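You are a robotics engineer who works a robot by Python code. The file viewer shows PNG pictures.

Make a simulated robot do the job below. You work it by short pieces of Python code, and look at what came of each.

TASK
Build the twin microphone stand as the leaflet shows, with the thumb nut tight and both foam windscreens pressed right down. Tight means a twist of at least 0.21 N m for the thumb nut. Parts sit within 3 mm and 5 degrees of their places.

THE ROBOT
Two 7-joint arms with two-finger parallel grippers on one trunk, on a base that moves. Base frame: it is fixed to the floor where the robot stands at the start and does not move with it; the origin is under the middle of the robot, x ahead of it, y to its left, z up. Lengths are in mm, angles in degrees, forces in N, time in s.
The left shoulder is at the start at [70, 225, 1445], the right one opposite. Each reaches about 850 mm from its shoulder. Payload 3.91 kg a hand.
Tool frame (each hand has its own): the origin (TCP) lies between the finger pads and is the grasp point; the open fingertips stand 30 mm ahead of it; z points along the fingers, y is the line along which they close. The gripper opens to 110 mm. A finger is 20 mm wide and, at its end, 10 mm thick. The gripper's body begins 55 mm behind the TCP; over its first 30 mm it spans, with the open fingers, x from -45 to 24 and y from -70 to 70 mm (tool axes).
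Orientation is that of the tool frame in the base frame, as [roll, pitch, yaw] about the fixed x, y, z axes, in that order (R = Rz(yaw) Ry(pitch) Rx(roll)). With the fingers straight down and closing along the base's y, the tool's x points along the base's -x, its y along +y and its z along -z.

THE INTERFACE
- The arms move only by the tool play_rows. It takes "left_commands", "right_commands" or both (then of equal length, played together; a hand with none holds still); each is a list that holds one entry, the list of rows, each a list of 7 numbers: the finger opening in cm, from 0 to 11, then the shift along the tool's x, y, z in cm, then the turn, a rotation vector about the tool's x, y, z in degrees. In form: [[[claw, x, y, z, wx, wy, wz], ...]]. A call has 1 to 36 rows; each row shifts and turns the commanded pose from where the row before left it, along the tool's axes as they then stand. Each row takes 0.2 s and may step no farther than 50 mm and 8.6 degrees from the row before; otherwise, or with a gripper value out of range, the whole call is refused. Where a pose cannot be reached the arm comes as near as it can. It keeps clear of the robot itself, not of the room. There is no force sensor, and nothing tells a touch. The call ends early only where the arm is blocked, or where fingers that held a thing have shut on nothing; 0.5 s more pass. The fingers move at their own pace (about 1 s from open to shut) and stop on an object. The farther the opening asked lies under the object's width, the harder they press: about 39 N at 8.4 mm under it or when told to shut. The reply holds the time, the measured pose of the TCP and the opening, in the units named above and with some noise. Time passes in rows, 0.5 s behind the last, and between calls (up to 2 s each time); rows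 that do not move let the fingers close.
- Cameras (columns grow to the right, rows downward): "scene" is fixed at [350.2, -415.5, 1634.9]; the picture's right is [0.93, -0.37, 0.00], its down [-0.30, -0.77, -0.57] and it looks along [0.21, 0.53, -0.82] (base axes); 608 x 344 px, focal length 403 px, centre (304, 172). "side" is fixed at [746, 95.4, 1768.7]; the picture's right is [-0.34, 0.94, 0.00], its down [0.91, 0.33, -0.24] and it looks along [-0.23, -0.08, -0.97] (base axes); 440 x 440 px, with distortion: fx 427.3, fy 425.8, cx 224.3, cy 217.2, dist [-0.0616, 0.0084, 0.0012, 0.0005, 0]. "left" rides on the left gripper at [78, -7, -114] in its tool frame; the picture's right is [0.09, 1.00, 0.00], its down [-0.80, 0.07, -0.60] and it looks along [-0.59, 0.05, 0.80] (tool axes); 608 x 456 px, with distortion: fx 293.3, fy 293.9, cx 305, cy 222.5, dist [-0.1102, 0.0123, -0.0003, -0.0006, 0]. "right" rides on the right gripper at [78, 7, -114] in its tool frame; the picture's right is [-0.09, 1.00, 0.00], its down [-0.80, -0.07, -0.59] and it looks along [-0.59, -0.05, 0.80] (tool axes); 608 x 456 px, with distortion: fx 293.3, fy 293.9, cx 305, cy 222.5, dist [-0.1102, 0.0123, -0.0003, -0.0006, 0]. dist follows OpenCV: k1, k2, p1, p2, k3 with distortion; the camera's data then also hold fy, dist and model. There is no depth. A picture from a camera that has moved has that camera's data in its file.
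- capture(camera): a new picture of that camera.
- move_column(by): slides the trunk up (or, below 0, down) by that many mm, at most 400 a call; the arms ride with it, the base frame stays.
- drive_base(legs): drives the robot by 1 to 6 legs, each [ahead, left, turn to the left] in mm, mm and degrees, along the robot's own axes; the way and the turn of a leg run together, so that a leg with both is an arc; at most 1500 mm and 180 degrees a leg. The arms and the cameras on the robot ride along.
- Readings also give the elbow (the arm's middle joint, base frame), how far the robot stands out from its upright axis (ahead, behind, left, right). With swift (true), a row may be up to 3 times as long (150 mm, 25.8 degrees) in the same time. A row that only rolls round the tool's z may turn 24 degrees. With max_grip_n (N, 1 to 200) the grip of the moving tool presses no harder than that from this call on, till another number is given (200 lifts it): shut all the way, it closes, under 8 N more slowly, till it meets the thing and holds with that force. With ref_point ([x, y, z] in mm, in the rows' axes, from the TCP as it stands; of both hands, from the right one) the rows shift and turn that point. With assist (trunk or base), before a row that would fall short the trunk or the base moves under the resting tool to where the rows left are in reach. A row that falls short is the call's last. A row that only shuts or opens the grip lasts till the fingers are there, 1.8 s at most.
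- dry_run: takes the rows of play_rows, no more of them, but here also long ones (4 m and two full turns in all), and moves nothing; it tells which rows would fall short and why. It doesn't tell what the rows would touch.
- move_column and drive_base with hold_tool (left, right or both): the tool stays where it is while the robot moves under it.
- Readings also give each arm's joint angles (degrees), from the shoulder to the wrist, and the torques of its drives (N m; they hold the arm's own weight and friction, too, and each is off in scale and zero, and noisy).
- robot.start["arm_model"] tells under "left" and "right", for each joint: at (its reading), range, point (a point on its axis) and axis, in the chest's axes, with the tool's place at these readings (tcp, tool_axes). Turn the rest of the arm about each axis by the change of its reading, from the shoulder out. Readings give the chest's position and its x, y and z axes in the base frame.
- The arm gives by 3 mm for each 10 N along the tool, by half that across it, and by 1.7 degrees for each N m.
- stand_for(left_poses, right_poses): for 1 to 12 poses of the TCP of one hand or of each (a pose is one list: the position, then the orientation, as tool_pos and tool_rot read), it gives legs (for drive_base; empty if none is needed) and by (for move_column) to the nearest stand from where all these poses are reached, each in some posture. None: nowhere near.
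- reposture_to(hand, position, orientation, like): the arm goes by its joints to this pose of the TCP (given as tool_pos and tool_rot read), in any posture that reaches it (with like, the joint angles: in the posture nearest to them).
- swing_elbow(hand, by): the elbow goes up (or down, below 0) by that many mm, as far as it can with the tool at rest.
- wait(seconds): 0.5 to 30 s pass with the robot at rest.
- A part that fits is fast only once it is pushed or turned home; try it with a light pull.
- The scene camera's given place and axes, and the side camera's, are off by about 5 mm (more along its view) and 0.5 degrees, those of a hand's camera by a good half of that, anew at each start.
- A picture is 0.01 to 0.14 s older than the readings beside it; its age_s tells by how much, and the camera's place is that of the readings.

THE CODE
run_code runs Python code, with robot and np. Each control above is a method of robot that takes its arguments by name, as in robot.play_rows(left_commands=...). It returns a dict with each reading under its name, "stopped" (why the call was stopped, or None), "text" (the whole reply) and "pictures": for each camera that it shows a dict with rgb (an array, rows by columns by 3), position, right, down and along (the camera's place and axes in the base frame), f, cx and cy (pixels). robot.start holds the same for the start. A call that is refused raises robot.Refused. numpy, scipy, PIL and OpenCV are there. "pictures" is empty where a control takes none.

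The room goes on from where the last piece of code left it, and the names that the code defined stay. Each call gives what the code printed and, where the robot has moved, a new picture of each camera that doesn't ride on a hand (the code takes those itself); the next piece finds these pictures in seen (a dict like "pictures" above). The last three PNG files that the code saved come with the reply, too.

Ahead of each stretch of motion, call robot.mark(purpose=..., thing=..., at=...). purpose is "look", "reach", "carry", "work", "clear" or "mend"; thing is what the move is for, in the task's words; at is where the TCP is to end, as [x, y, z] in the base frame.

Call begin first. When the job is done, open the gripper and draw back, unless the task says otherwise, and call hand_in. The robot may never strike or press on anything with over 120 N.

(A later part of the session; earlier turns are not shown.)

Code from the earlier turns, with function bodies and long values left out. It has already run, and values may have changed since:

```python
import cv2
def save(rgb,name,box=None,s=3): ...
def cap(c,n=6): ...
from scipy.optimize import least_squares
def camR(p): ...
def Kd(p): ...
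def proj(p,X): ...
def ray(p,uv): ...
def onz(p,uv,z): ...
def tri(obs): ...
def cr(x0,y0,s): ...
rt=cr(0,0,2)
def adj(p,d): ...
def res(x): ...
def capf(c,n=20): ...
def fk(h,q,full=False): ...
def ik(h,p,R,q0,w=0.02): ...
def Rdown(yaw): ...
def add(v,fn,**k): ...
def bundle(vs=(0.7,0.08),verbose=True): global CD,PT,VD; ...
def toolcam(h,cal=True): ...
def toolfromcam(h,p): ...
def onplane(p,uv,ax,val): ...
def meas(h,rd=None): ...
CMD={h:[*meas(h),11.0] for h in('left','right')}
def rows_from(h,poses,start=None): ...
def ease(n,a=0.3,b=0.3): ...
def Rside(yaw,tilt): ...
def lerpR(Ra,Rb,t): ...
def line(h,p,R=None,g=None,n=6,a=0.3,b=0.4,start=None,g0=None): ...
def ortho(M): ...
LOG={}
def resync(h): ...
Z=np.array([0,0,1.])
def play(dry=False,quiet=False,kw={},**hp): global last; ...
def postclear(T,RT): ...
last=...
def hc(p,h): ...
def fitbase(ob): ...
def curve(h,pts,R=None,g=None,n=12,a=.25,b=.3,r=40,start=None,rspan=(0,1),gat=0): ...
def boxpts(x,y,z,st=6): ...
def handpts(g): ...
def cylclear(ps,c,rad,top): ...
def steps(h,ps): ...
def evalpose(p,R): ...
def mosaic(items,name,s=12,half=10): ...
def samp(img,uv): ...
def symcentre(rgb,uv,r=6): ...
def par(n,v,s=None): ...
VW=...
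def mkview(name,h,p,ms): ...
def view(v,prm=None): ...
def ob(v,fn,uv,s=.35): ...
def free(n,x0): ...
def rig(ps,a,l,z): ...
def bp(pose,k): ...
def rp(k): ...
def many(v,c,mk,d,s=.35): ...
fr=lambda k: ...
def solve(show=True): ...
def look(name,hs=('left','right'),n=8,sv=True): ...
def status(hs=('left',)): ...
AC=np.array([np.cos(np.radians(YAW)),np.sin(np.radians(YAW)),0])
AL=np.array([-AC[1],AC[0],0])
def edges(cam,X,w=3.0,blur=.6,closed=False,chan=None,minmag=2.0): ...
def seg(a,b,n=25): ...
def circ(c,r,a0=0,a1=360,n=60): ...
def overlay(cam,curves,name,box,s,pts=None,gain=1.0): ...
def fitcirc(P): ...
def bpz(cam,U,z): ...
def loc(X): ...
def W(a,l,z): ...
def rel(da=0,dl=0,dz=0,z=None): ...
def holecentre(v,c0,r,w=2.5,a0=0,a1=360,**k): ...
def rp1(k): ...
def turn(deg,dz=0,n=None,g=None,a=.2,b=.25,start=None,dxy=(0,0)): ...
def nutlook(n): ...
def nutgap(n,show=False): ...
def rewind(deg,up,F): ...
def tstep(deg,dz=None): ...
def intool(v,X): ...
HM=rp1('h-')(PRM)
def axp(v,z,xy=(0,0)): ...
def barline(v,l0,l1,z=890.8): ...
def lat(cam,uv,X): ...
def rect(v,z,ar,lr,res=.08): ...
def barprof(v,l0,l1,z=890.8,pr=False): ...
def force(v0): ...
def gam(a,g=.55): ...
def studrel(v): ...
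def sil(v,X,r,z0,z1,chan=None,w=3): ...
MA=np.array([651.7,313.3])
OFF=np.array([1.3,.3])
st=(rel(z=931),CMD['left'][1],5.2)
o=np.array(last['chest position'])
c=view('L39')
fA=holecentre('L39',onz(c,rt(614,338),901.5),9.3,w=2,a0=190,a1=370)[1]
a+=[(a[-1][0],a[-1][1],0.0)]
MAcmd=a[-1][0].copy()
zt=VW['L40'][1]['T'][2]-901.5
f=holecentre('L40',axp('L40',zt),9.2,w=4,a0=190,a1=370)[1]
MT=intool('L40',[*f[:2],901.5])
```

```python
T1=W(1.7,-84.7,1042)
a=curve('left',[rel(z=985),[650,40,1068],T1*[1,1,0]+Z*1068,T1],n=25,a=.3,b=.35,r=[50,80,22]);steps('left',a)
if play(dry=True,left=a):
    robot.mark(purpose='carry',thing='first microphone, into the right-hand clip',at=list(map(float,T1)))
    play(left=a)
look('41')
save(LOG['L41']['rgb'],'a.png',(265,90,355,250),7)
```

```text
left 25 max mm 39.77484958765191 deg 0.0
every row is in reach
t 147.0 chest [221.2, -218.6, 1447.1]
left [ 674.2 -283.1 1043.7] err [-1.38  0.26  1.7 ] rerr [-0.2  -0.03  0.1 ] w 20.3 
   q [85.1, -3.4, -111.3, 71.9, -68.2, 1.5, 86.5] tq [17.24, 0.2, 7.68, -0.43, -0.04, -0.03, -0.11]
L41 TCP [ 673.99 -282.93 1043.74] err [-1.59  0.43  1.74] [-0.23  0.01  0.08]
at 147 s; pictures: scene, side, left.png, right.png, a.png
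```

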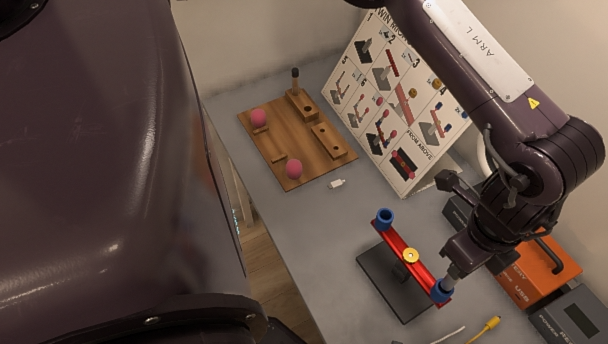

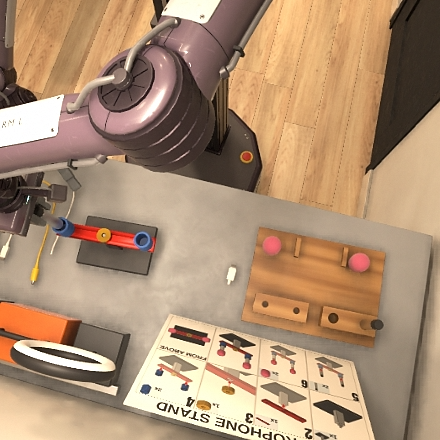

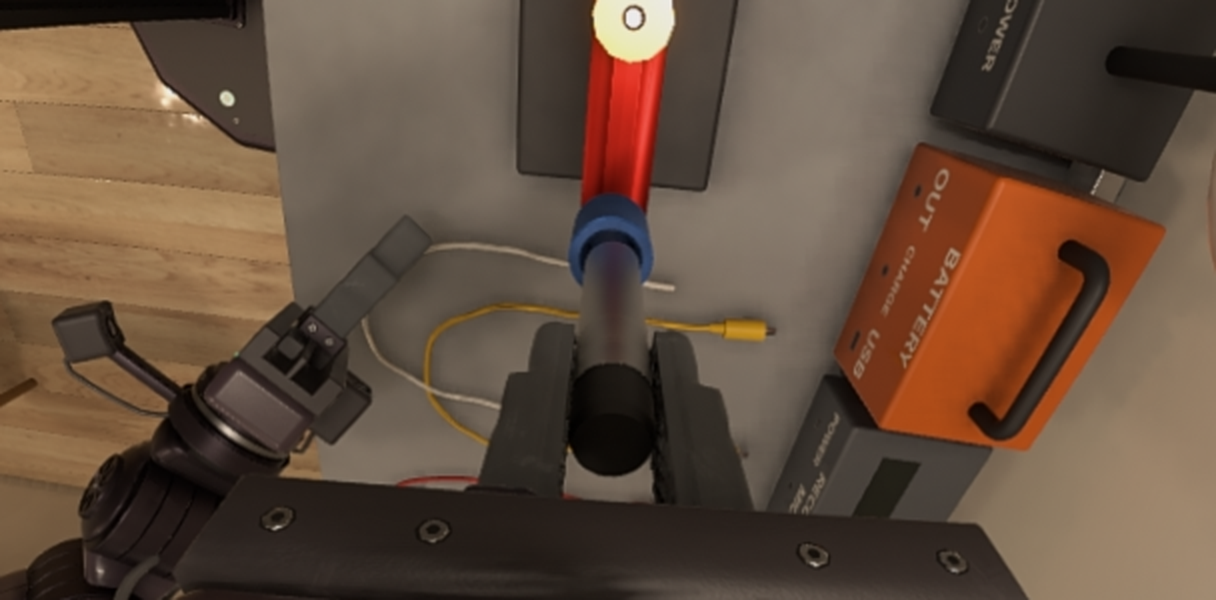

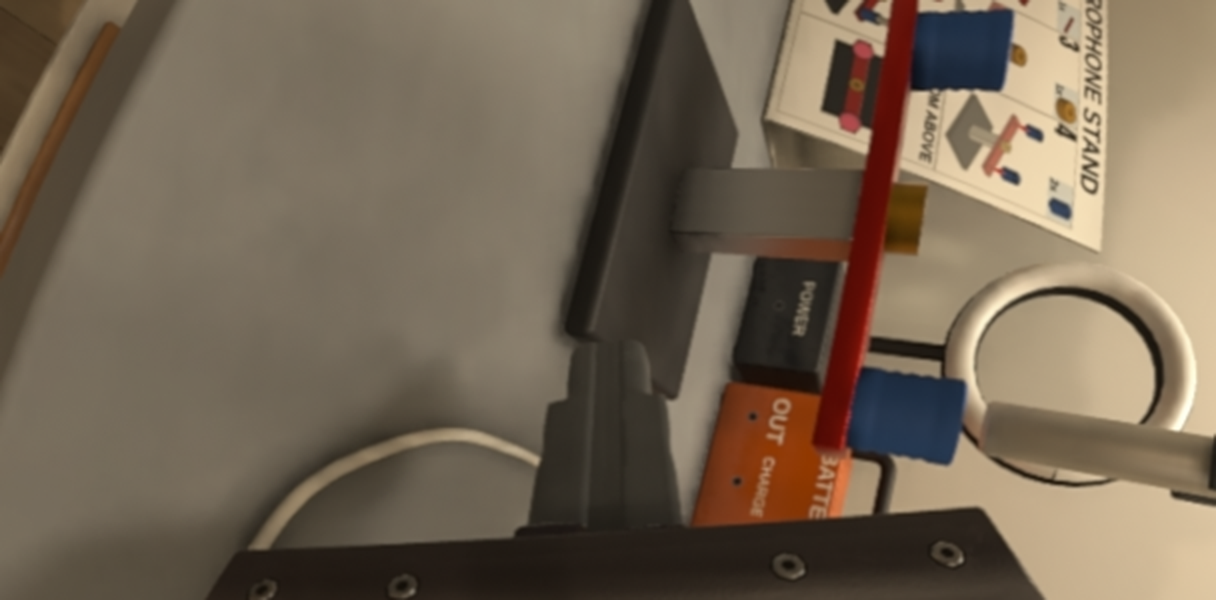

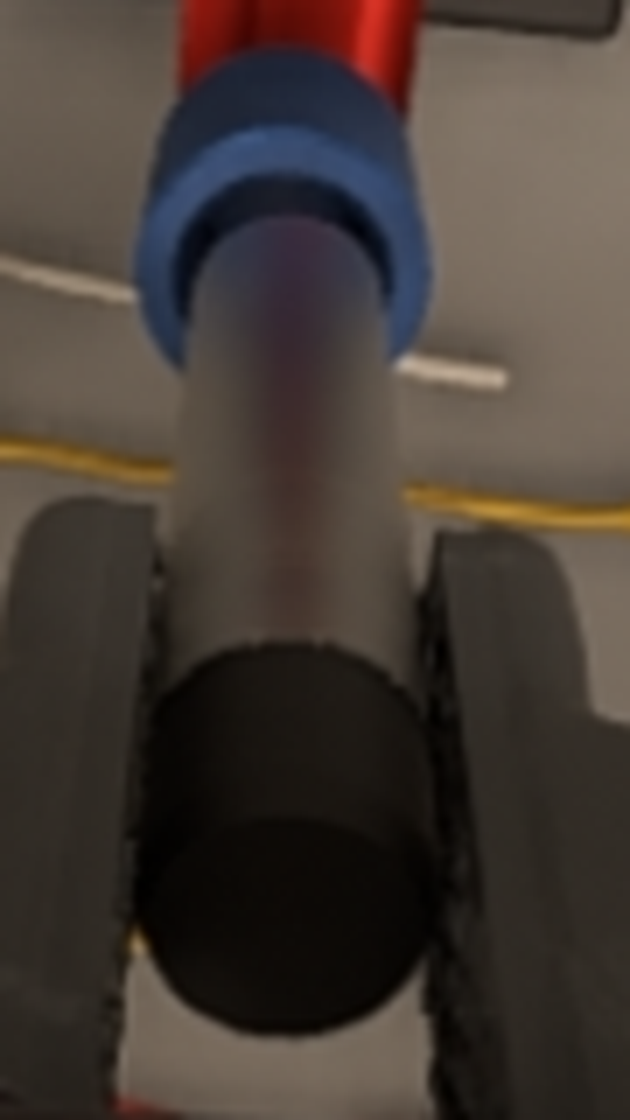

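```python
def micoff(n,l0,zf=103):
    f=holecentre('L'+n,W(0,l0,930.5),12.4,a0=15,a1=185,w=2)[1];g_=holecentre('L'+n,axp('L'+n,zf),11,a0=25,a1=175,w=1.8)[1]
    A=loc(np.r_[f[:2],0])[:2]+[0,f[2]-12.4];B=loc(np.r_[g_[:2],0])[:2]+[0,g_[2]-11]
    print('rim',A,f[2:],'foot',B,g_[2:],'axis',loc(axp('L'+n,zf)),'move',A-B)
    s1=sil('R'+n,W(0,l0,927),17,924,929);s2=sil('R'+n,axp('L'+n,zf-5),11,944,960);print(s1,s2,'side move',s1[0][0]-s2[0][0]+s1[1]@(np.array([0,l0])-loc(axp('L'+n,zf-5))[:2]))
micoff('41',-85)
overlay(view('R41'),[circ(axp('L41',103),11),circ(W(0,-85,930.5),17),circ(axp('L41',40),11)],'b.png',(440,175,608,255),8)
```

```text
rim [ -0.33 -84.92] [12.64  0.07] foot [  0.26 -85.02] [10.68  0.07] axis [  0.12 -84.41 940.74] move [-0.59  0.1 ]
(array([ 0.97, 16.8 ]), array([-0.21,  0.98])) (array([-0.66, 11.51]), array([-0.21,  0.98])) side move 1.0500218598739306
at 147 s; pictures: b.png
```

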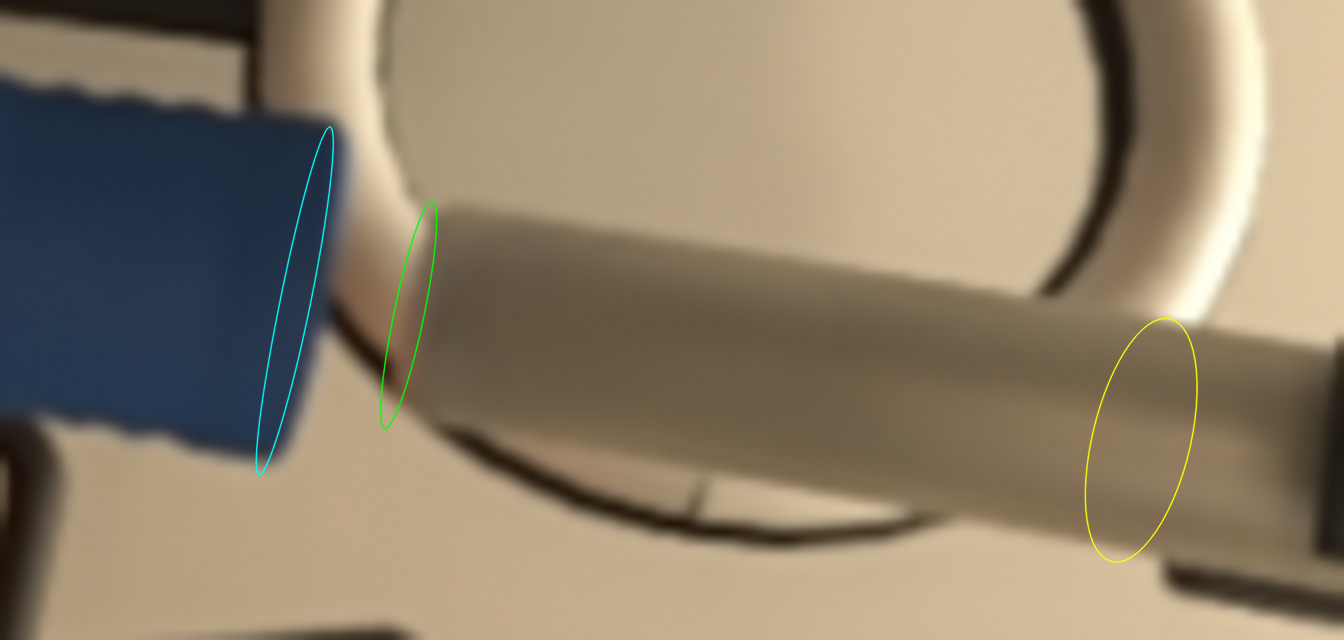

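```python
tq0=np.array(last['left_joint torques'])
a=curve('left',[rel(-.55,.25,-5),rel(-.55,.25,z=998)],n=10,a=.45,b=.35,r=2)
play(left=a);print(force(tq0))
look('42',sv=False)
save(LOG['R42']['rgb'],'b.png',(395,170,608,260),6)
save(LOG['L42']['rgb'],'a.png',(265,90,355,250),5)
```

```text
t 149.3 chest [221.3, -218.8, 1447.1]
left [ 672.  -283.5  999.9] err [-3.   -0.29  1.9 ] rerr [-0.26 -0.25  0.1 ] w 20.3 
   q [80.1, -5.3, -114.3, 66.6, -64.4, -0.4, 83.9] tq [16.08, -1.07, 6.75, -0.08, -0.27, 0.06, -0.06]
[-1.2 -0.7 -2.4]
L42 TCP [ 672.03 -283.42  999.87] err [-2.97 -0.21  1.87] [-0.2  -0.24  0.07]
at 149 s; pictures: scene, side, b.png, a.png
```

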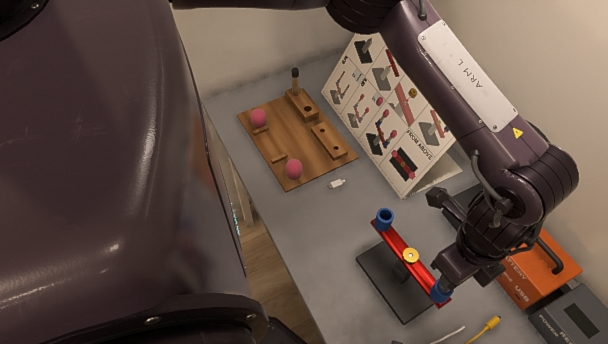

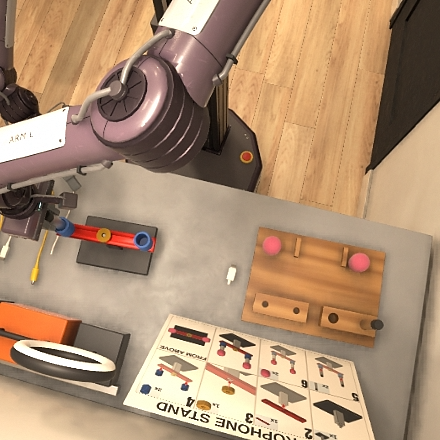

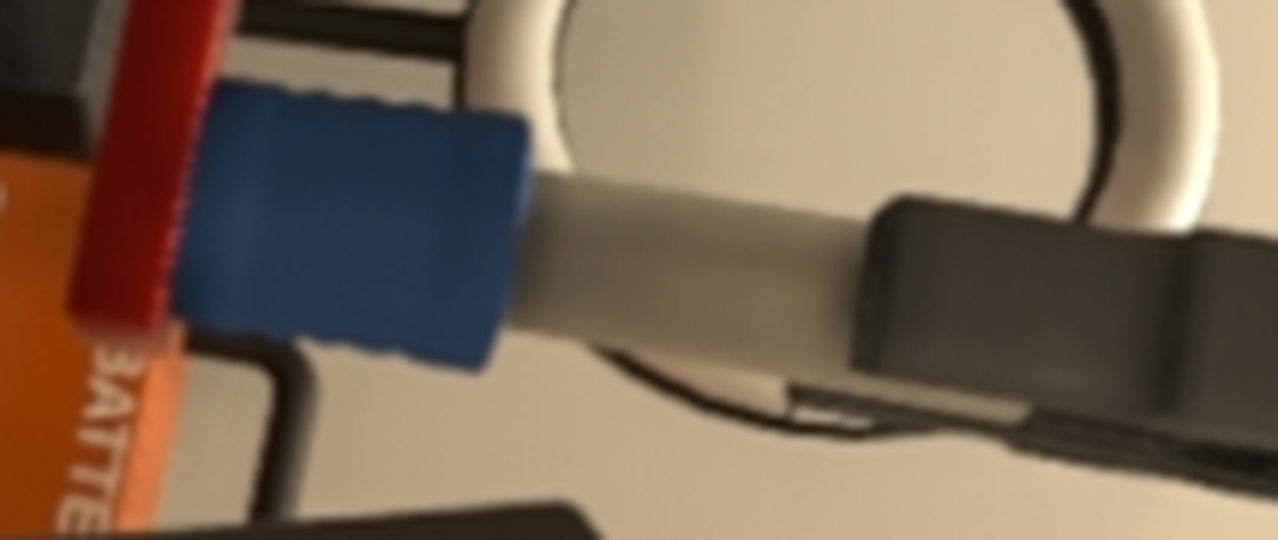

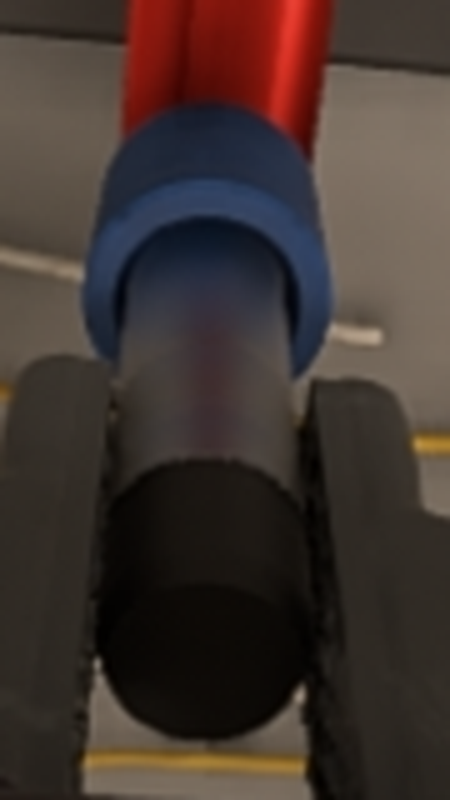

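```python
robot.mark(purpose='work',thing='first microphone, press it home',at=[*map(float,HM[:2]),998.])
play(left=line('left',rel(.3,0,z=991.5),n=3));print(force(tq0))
look('43',sv=False)
save(np.vstack([LOG[k]['rgb'][170:260,395:608] for k in('R42','R43')]),'b.png',None,6)
c=view('L25');E=edges(c,circ(onz(c,cr(260,0,6)(389,200),809),11),w=2.5,chan=[0,0,1])
for z in(804,807,810,813): print(z,fitcirc(bpz(c,E,z)))
```

```text
t 150.1 chest [218.9, -219.8, 1447.2]
left [ 672.7 -282.8  998.9] err [-2.59  0.36  7.4 ] rerr [-0.1  -0.02 -0.1 ] w 20.3 
   q [79.8, -5.9, -114.4, 65.1, -64.5, 0.2, 83.2] tq [11.46, -0.26, 3.56, -0.52, 0.39, -0.3, -0.12]
[  1.2  -2.1 -17.3]
L43 TCP [ 672.68 -282.74  998.98] err [-2.61  0.42  7.48] [-0.08  0.02 -0.01]
804 [663.12 233.92  10.99   0.07]
807 [662.93 234.01  10.82   0.07]
810 [662.73 234.1   10.65   0.07]
813 [662.54 234.19  10.49   0.06]
at 150 s; pictures: scene, side, b.png
```

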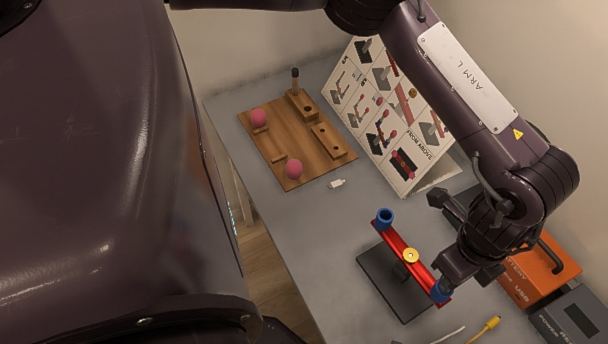

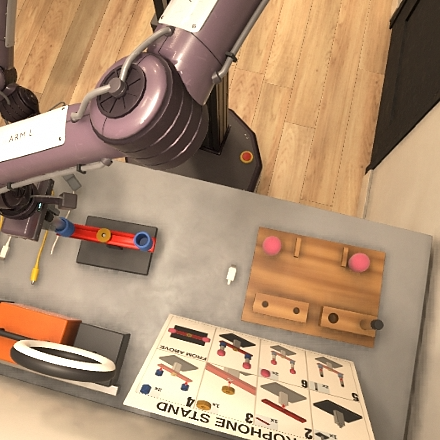

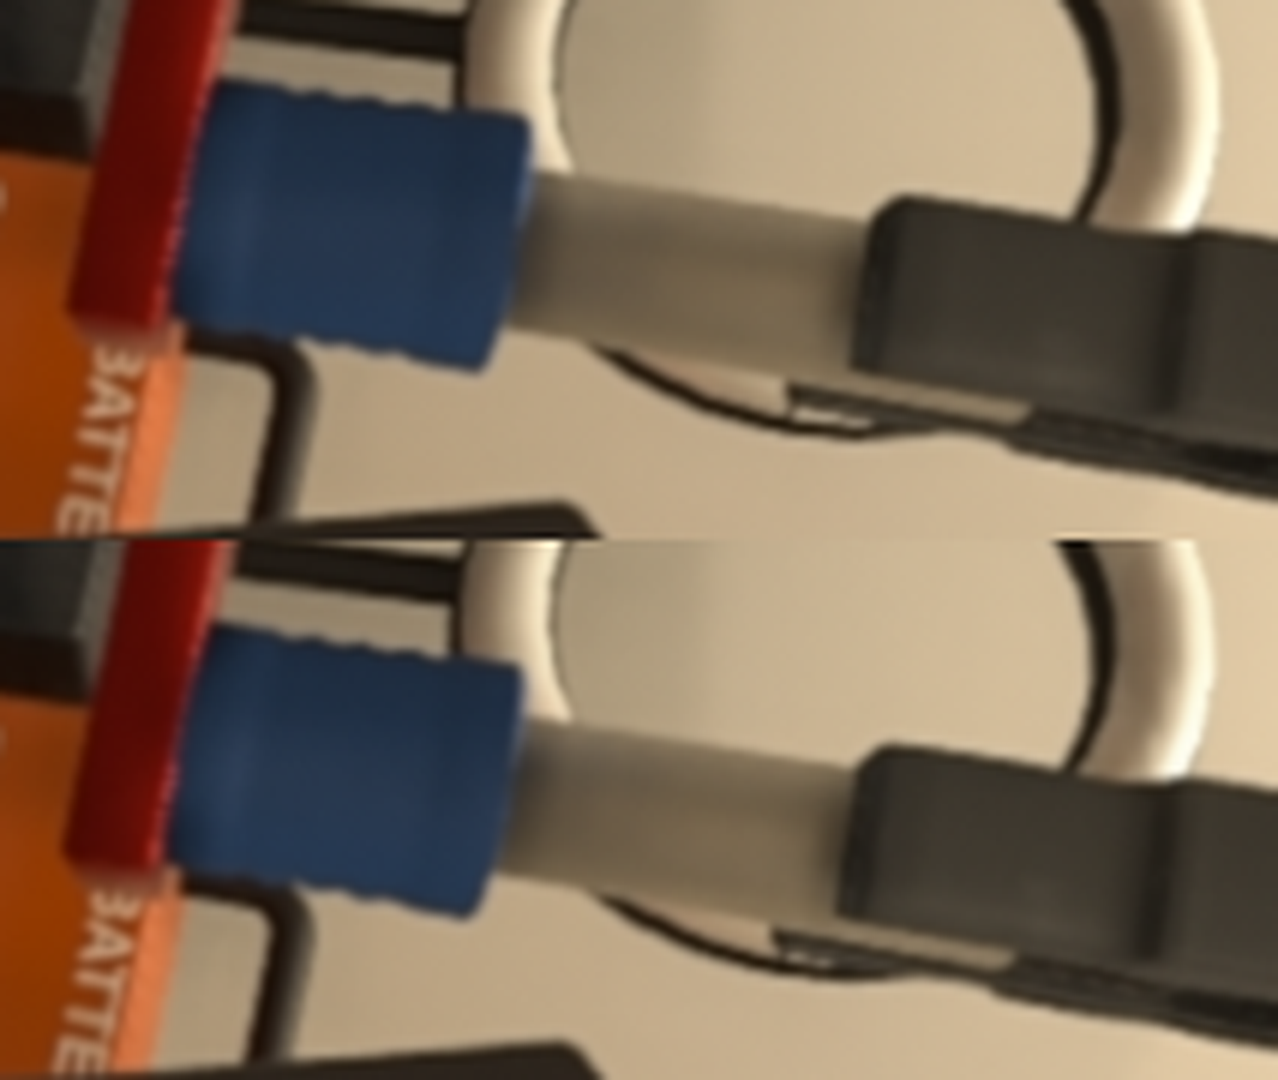

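```python
M1cmd=CMD['left'][0].copy()
MB=MAcmd+AC*2.2+AL*69.3
st=(rel(z=996.5),CMD['left'][1],4.2)
a=[st]+curve('left',[rel(z=1078),MB*[1,1,0]+Z*985,MB],n=25,a=.25,b=.35,r=[28,42],start=st);steps('left',a)
print(cylclear(a,HM,11,1011)[:9],cylclear(a,MB,11,903)[-9:])
a+=[(a[-1][0],a[-1][1],0.0)]
if play(dry=True,left=a):
    robot.mark(purpose='reach',thing='second microphone',at=list(map(float,MB)))
    play(left=a)
look('44')
zt=VW['L44'][1]['T'][2]-901.5
f=holecentre('L44',axp('L44',zt),9.2,w=7,a0=190,a1=370)[1];MT=intool('L44',[*f[:2],901.5]);print(f,MT,last['stands out'])
overlay(view('L44'),[circ(axp('L44',zt,MT[:2]),9.2),circ(axp('L44',zt+87.5,MT[:2]),11,0,200)],'a.png',(265,100,355,250),5,gain=2)
```

```text
left 26 max mm 44.626384434628946 deg 0.0
[  8.   8.   8.   8.  27.  37.  64. 104. 146.] [103.  73.  55.  34.  13.  10.  10.  10.  10.]
every row is in reach
t 157.3 chest [220.4, -215.0, 1446.0]
left [642.5 385.  890.8] err [-1.31  2.25  1.3 ] rerr [-0.23  0.16 -0.  ] w 20.3 
   q [60.7, 50.4, -122.9, 33.4, -37.2, 29.2, 13.6] tq [13.31, 8.1, 2.61, -3.83, -0.13, 0.09, -0.06]
L44 TCP [642.49 384.98 890.47] err [-1.32  2.22  0.97] [-0.13  0.15  0.05]
[642.44 384.11  11.18   0.21] [ -0.86  -0.23 -11.03] [487.0, 265.0, 702.0, 377.0]
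at 157 s; pictures: scene, side, left.png, right.png, a.png
```

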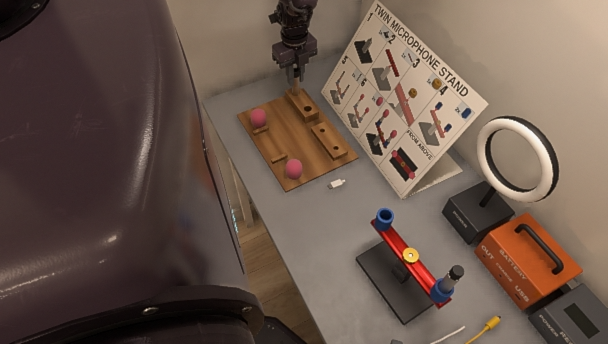

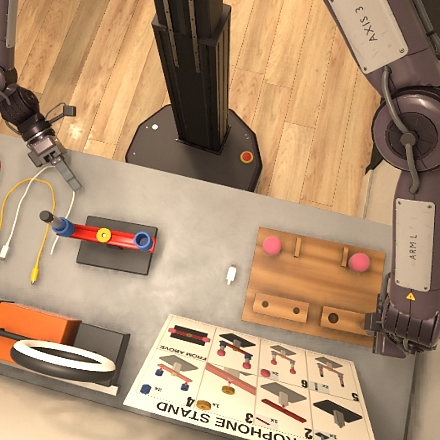

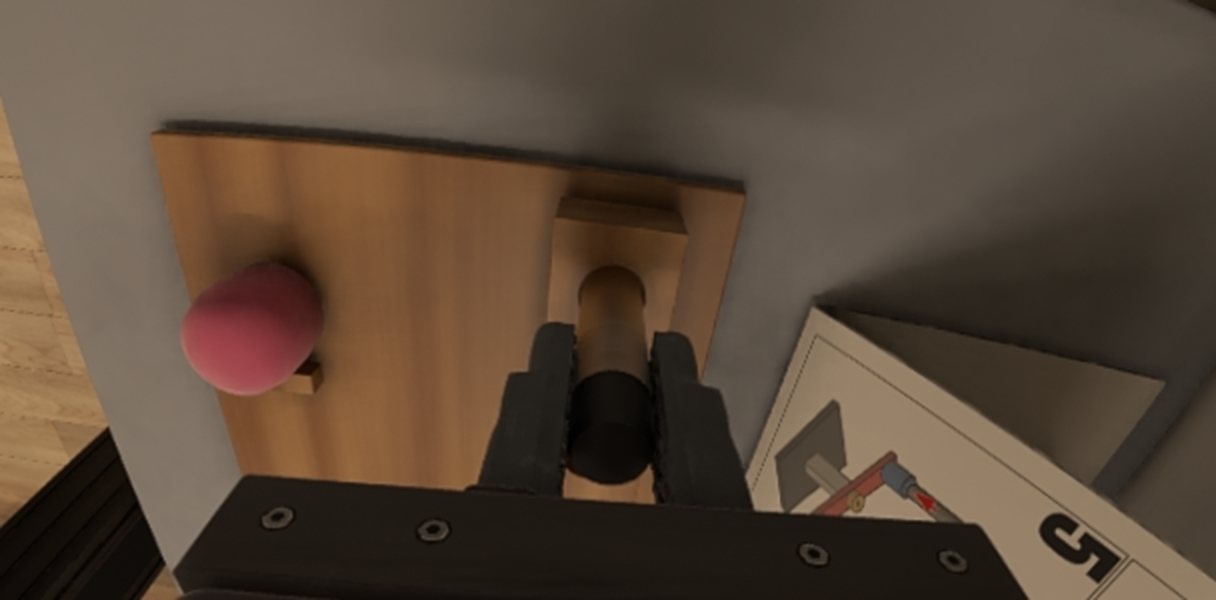

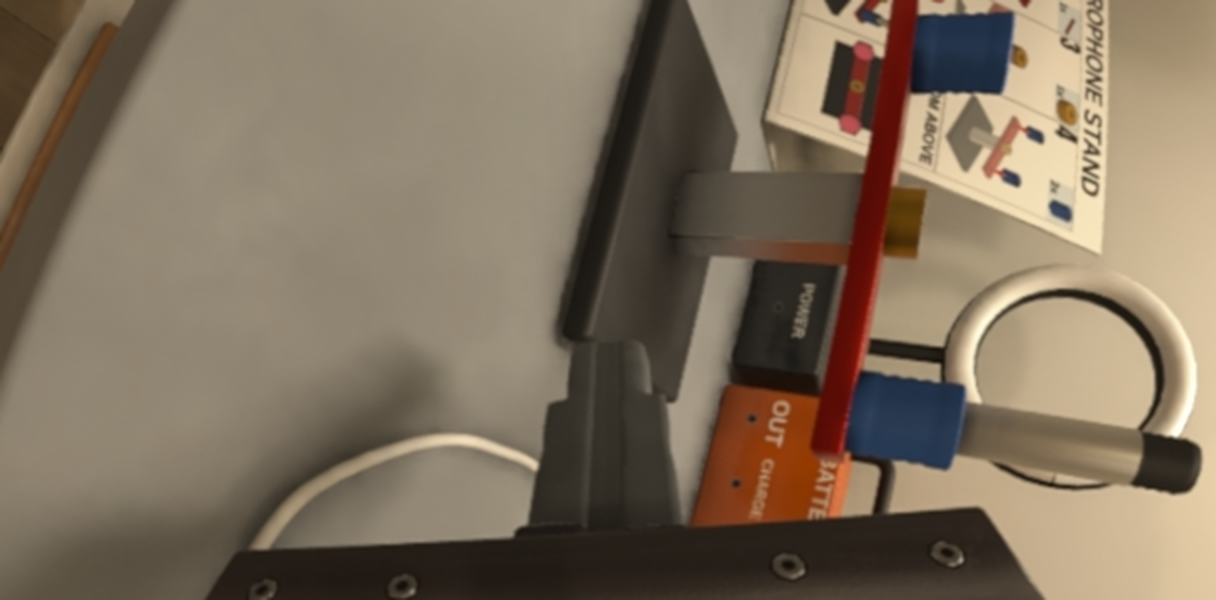

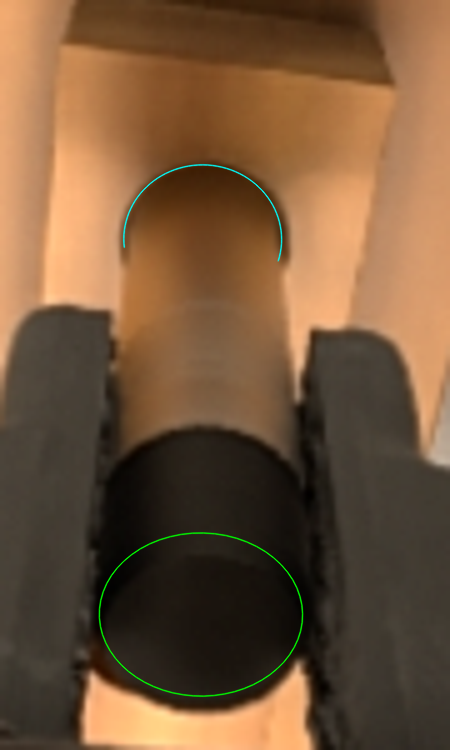

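```python
T2=W(1.7,88.1,1041)
a=curve('left',[rel(z=985),[640,130,1062],T2*[1,1,0]+Z*1062,T2],n=23,a=.35,b=.35,r=[50,80,20]);steps('left',a)
if play(dry=True,left=a):
    robot.mark(purpose='carry',thing='second microphone, into the left-hand clip',at=list(map(float,T2)))
    play(left=a)
look('45')
micoff('45',85)
save(LOG['L45']['rgb'],'a.png',(265,90,355,250),6)
overlay(view('R45'),[circ(axp('L45',103),11),circ(W(0,85,930.5),17),circ(axp('L45',40),11)],'b.png',(440,0,608,70),8)
print(cylclear([(W(0,88,996),CMD['left'][1],4.2)],HM,11,1011))
```

```text
left 23 max mm 37.97306822669584 deg 0.0
every row is in reach
t 162.7 chest [221.2, -217.9, 1444.5]
left [ 643.  -112.8 1043.2] err [-2.72  0.36  2.2 ] rerr [-0.2  -0.03 -0.  ] w 20.3 
   q [83.3, 29.9, -107.8, 100.1, -69.8, -9.6, 79.2] tq [15.89, 1.46, 8.18, 0.86, 0.05, -0.05, -0.1]
L45 TCP [ 642.99 -112.75 1043.07] err [-2.72  0.41  2.07] [-0.16 -0.08  0.01]
rim [ 0.44 86.11] [11.58  0.24] foot [-0.76 90.64] [8.98 0.07] axis [ -0.81  88.67 940.07] move [ 1.2  -4.53]
(array([ 0.09, 16.83]), array([-0.66,  0.75])) (array([-1.43, 11.27]), array([-0.67,  0.74])) side move -1.7872807138457336
[123.]
at 163 s; pictures: scene, side, right.png, a.png, b.png
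```

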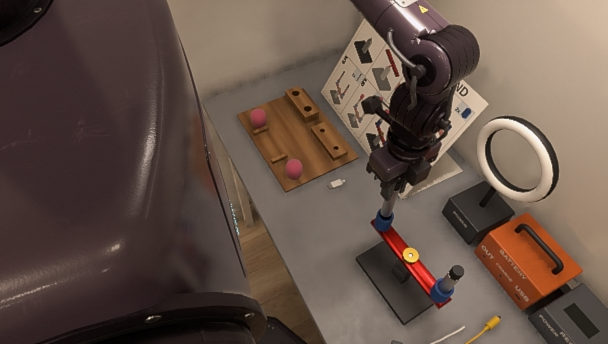

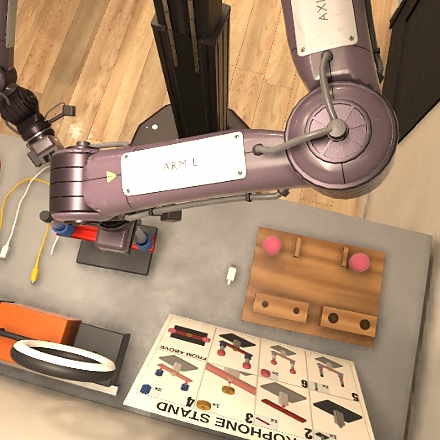

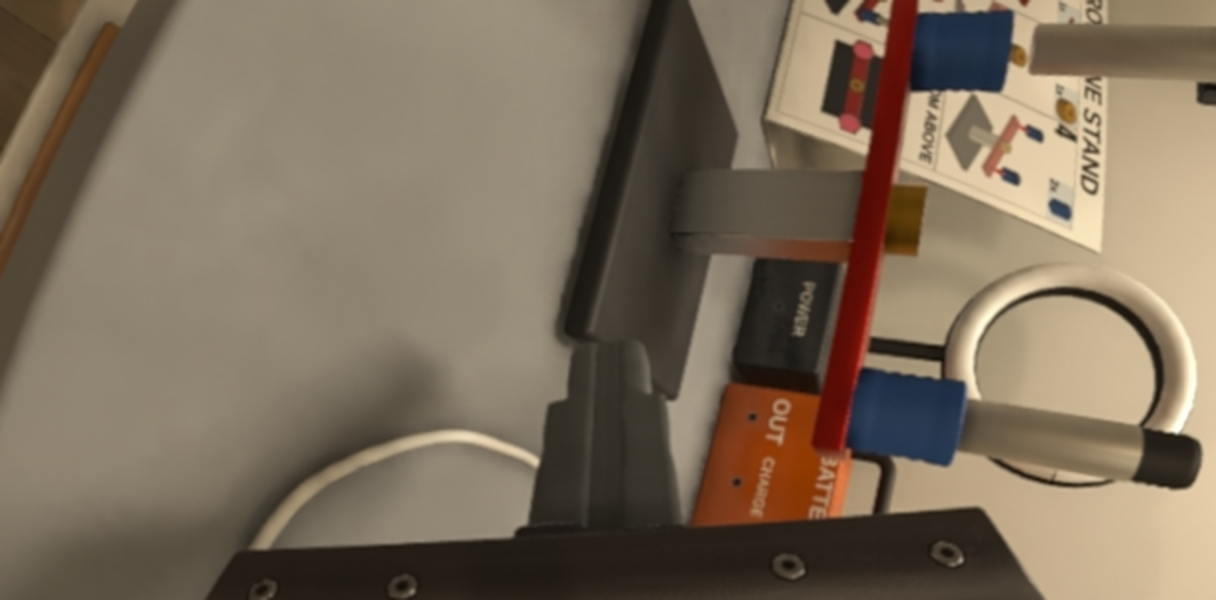

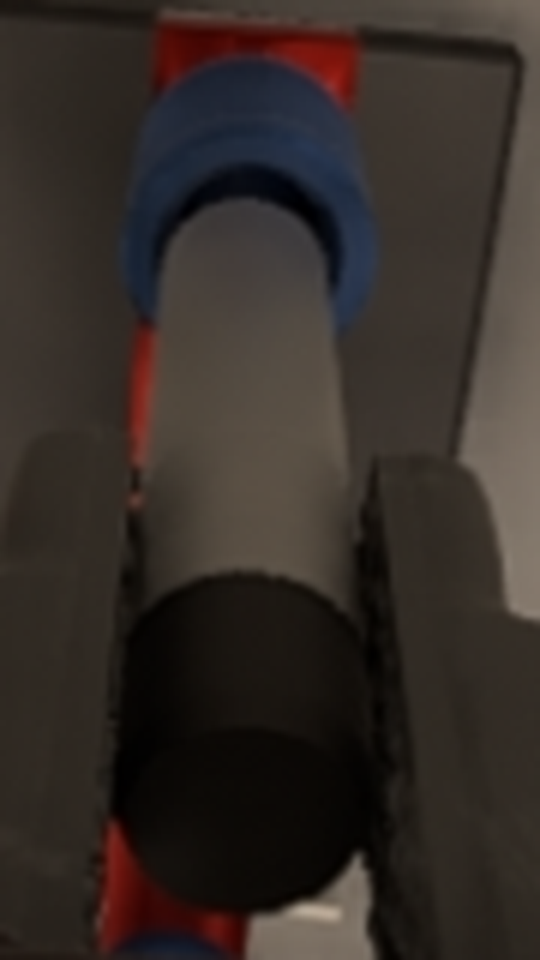

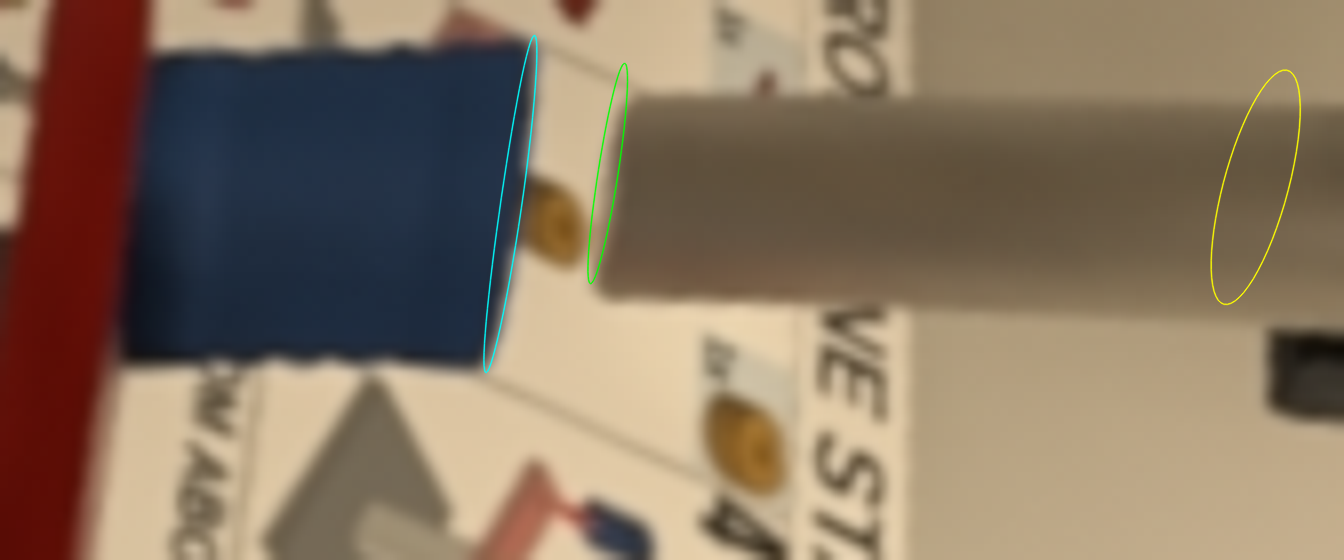

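```python
def micoff(n,l0,zf,xy):
    f=holecentre('L'+n,W(0,l0,930.5),12.4,a0=25,a1=175,w=2,chan=[0,0,1])[1];g_=holecentre('L'+n,axp('L'+n,zf,xy),11,a0=25,a1=175,w=1.8)[1]
    A=loc(np.r_[f[:2],0])[:2]+[0,f[2]-12.4];B=loc(np.r_[g_[:2],0])[:2]+[0,g_[2]-11]
    print('rim',A,f[2:],'foot',B,g_[2:],'move',A-B)
    s1=sil('R'+n,W(0,l0,927),17,924,929);s2=sil('R'+n,axp('L'+n,zf-5,xy),11,944,960);print(s1,s2,'side move',s1[0][0]-s2[0][0]+s1[1]@(np.array([0,l0])-loc(axp('L'+n,zf-5,xy))[:2]));return A-B
mv=micoff('45',85.3,103,(-3,0))
if np.linalg.norm(mv-[.5,-.5])<1:
    tq0=np.array(last['left_joint torques'])
    a=curve('left',[rel(.7,-.5,-5),rel(.7,-.5,z=992.5)],n=11,a=.4,b=.45,r=2)
    play(left=a);print(force(tq0))
    look('46',sv=False)
    save(LOG['R46']['rgb'],'b.png',(400,0,608,260),4)
```

```text
rim [ 0.38 86.16] [11.49  0.22] foot [-0.85 86.23] [10.72  0.07] move [ 1.23 -0.06]
(array([-0.16, 16.84]), array([-0.67,  0.75])) (array([-0.11, 10.25]), array([-0.67,  0.75])) side move -0.8822243521207223
t 165.2 chest [218.6, -219.0, 1444.1]
left [ 644.9 -113.2  998.1] err [-1.59  0.33  5.6 ] rerr [-0.1  -0.02  0.  ] w 20.3 
   q [78.4, 27.7, -109.9, 93.9, -65.2, -12.1, 75.2] tq [11.46, 0.56, 5.28, 0.11, 0.49, -0.32, -0.13]
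[  1.3  -2.5 -14.2]
L46 TCP [ 644.79 -113.33  998.13] err [-1.7   0.2   5.63] [-0.11 -0.03  0.01]
at 165 s; pictures: scene, side, b.png
```

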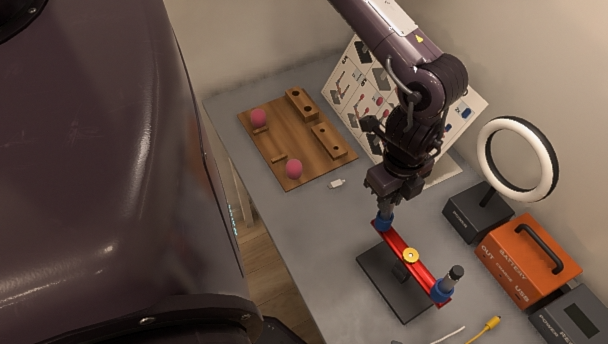

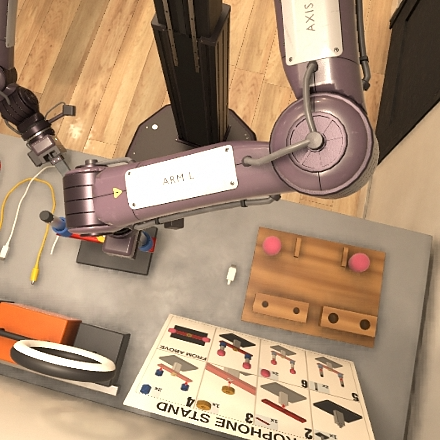

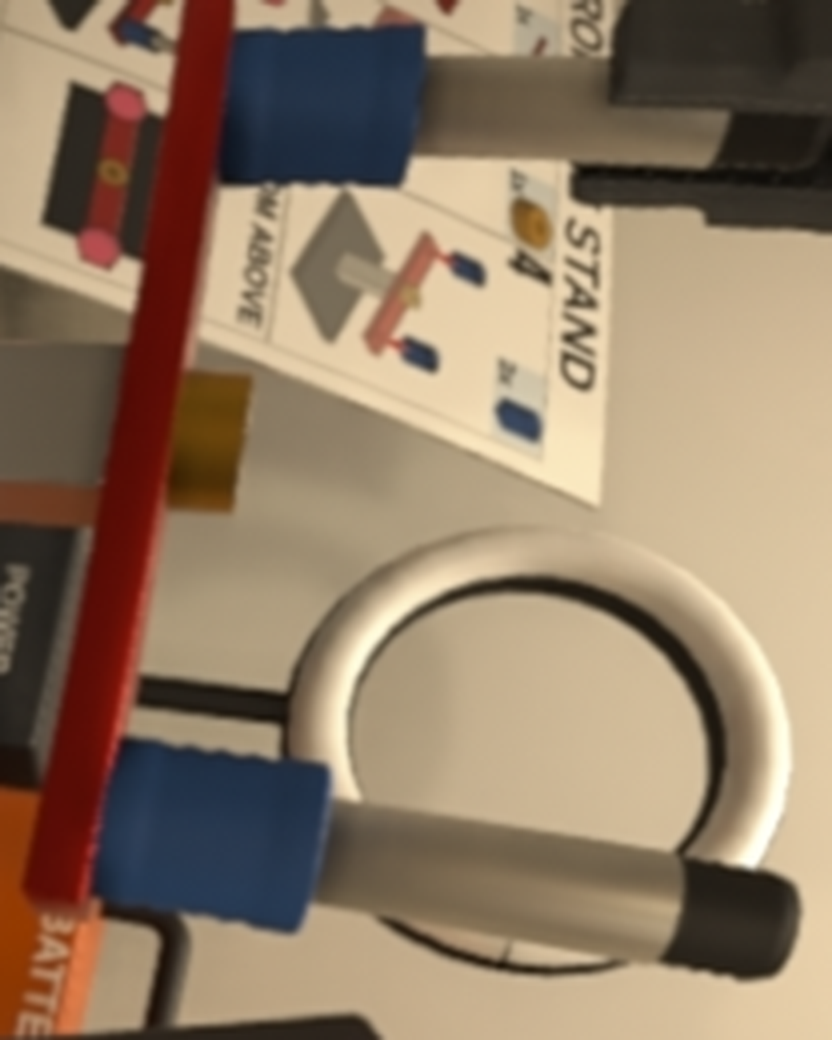

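```python
M2cmd=CMD['left'][0].copy()
from skimage import measure
```

```text
Traceback (most recent call last):
  File "code80", line 3, in <module>
    from skimage import measure
ModuleNotFoundError: No module named 'skimage'
at 165 s; pictures: none, as the robot has not moved
```

```python
def pinkcont(v,uv0,S=4):
    im=cv2.resize(VW[v][1]['rgb'],None,fx=S,fy=S,interpolation=cv2.INTER_CUBIC).astype(np.float32)
    im=cv2.GaussianBlur(im,(0,0),2)
    sc_=(im[...,0]+im[...,2]-2*im[...,1])/(im.sum(2)+12)
    m=((sc_>.11)&(im[...,2]>.62*im[...,1])&(im[...,0]>im[...,2]*1.15)).astype(np.uint8);m=cv2.morphologyEx(m,cv2.MORPH_OPEN,cv2.getStructuringElement(cv2.MORPH_ELLIPSE,(25,25)))
    n,lab=cv2.connectedComponents(m);k=lab[int(uv0[1]*S),int(uv0[0]*S)]
    ct=max(cv2.findContours((lab==k).astype(np.uint8),cv2.RETR_EXTERNAL,cv2.CHAIN_APPROX_NONE)[0],key=len)[:,0]
    ct=(ct[np.linspace(0,len(ct)-1,70).astype(int)]+.5)/S
    return ct[(ct[:,0]>2)&(ct[:,1]>2)&(ct[:,1]<232)]
FO={'A':(np.array([545,138.5]),['L12','L13','L25','L26','L0']),'B':(np.array([514.5,335.5]),['L12','L13','L39','L44','L0'])}
RAYS={};ims=[]
for k,(c0,vs) in FO.items():
    for v in vs:
        c=view(v);u0=proj(c,[*c0,812])[0];ct=pinkcont(v,u0);RAYS[k,v]=(c['position'],np.array([ray(c,u) for u in ct]),ct)
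def fprof(s):
    R,H,zm,p1,q1,rb,p2=s;t=np.sin(np.linspace(0,np.pi/2,40));u=np.linspace(0,1,25)
    return np.r_[zm*u,zm+(H-zm)*t],np.r_[R-(R-rb)*(1-u)**p2,R*np.maximum(1-t**p1,0)**(1/q1)]
def fres(o_,D,c,z0,s):
    z,r=fprof(s);t=(z[None]+z0-o_[2])/D[:,2:3];return (np.hypot(o_[0]+t*D[:,:1]-c[0],o_[1]+t*D[:,1:2]-c[1])-r).min(1)
def rr(x):
    out=[(x[11:]/.5),(x[:7]-[20,52,25,3,2,14,3])/[5,10,5,1,1,4,1]]
    for i,((k,v),(o_,D,ct)) in enumerate(RAYS.items()): out.append(fres(o_,D,(x[7:9] if k=='A' else x[9:11])+x[11+2*i:13+2*i],787.5,x[:7])/.4)
    return np.concatenate(out)
s=least_squares(rr,np.r_[20,52,25,3,2,14,3,FO['A'][0],FO['B'][0],np.zeros(20)],loss='soft_l1');print(s.x,s.cost)
FS=s.x[:7];FA=s.x[7:9];FB=s.x[9:11];z,r=fprof(FS);print(np.c_[z,r][::4].round(1).T)
def foamcurves(c,z0,st=5): z,r=fprof(FS);return [circ([*c[:2],z0+zz],rr_) for zz,rr_ in zip(z[::st],r[::st])]
overlay(view('L12'),foamcurves(FA,787.5),'a.png',(15,90,135,200),7,RAYS['A','L12'][2],1.4)
overlay(view('L44'),foamcurves(FB,787.5),'b.png',(75,115,180,210),7,RAYS['B','L44'][2],1.4)
```

```text
code81:18: RuntimeWarning: divide by zero encountered in power
  return np.r_[zm*u,zm+(H-zm)*t],np.r_[R-(R-rb)*(1-u)**p2,R*np.maximum(1-t**p1,0)**(1/q1)]
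[ 20.77  49.5   26.46   3.25   1.68  16.44   5.17 544.54 138.   514.9  335.67  -0.55   0.54   0.09   0.54  -0.31  -0.34   0.82  -0.76   0.12  -0.03
  -0.36  -0.29   0.    -0.08   1.25   0.26  -0.78   0.69   0.28  -0.4 ] 192.25086789465615
[[ 0.   4.4  8.8 13.2 17.6 22.1 26.5 29.2 32.9 36.3 39.6 42.4 44.9 46.9 48.3 49.2 49.5]
 [16.4 19.1 20.2 20.6 20.8 20.8 20.8 20.8 20.6 20.  18.7 16.7 14.  10.7  6.9  3.1  0. ]]
at 165 s; pictures: a.png, b.png
```

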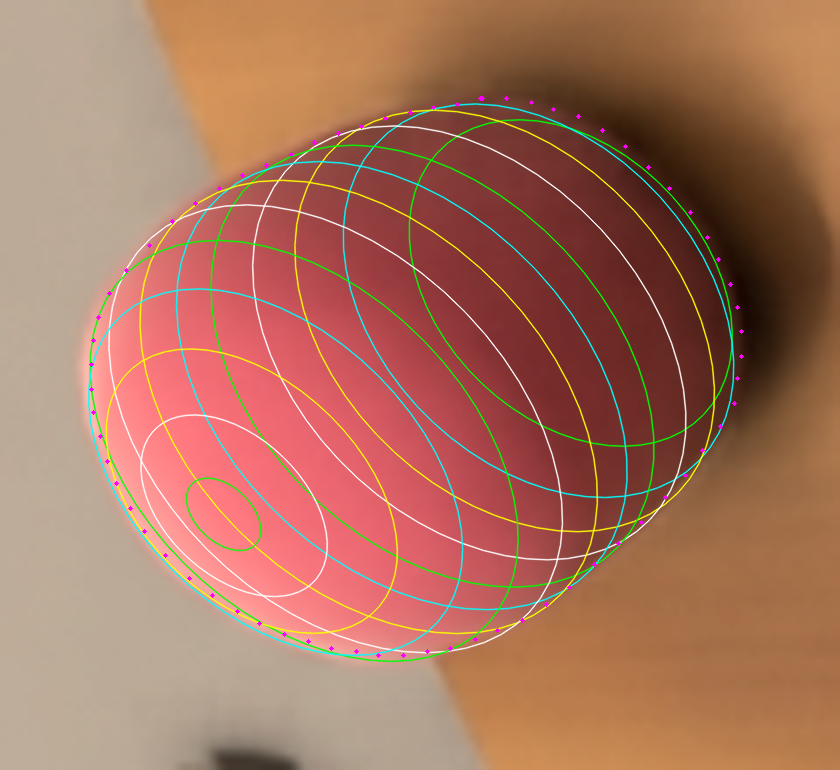

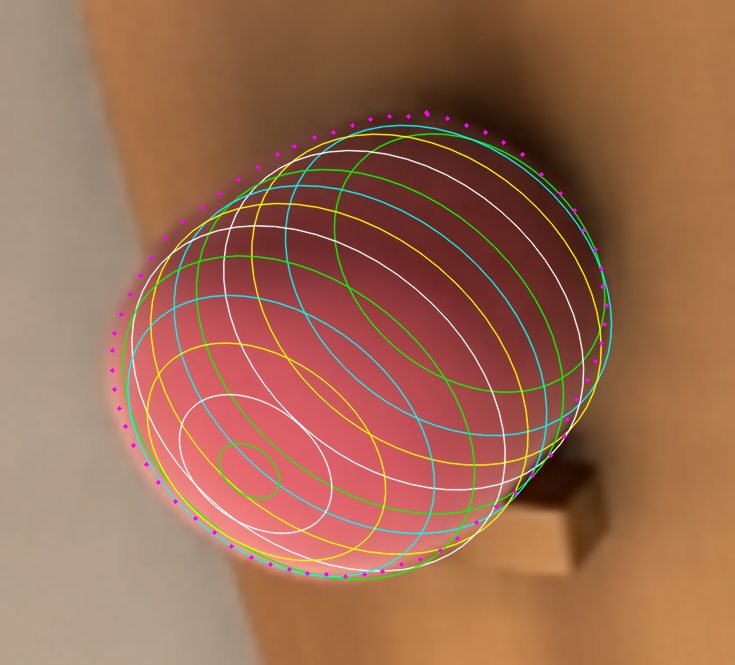

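```python
G=np.r_[FA+[1.6,-.8],829.]
st=(rel(z=996),CMD['left'][1],6.0)
a=[st]+curve('left',[rel(z=1075),G*[1,1,0]+Z*935,G],n=20,a=.28,b=.4,r=[25,55],start=st);steps('left',a)
print(cylclear(a,W(0,85,0),11,1011)[:10],cylclear(a,FA,21,838)[-9:])
a+=[(a[-1][0],a[-1][1],0.0)]
T1=W(1.4,-84.6,1098)
b=curve('left',[G*[1,1,0]+Z*930,[620,-20,1112],T1*[1,1,0]+Z*1112,T1],n=14,start=a[-1],r=[50,80,14])
print(play(dry=True,left=a+b))
if play(dry=True,left=a):
    robot.mark(purpose='reach',thing='first foam windscreen',at=list(map(float,G)))
    play(left=a,kw=dict(max_grip_n=25))
look('47')
```

```text
left 21 max mm 33.14786967743831 deg 0.0
[17. 17. 17. 17. 20. 31. 36. 60. 82. 94.] [92. 70. 45. 22.  8.  8.  8.  8.  8.]
every row is in reach
True
every row is in reach
t 171.6 chest [220.1, -215.5, 1444.8]
left [545.5 136.7 828.6] err [-0.64 -0.5  -0.4 ] rerr [-0.2  -0.03 -0.  ] w 41.0 
   q [57.4, 55.6, -120.8, 83.8, -30.2, -12.5, 36.4] tq [10.7, 5.62, 4.63, 1.1, -0.09, -0.04, -0.03]
L47 TCP [545.34 136.78 828.46] err [-0.79 -0.42 -0.54] [-0.16 -0.05 -0.02]
at 172 s; pictures: scene, side, left.png, right.png
```

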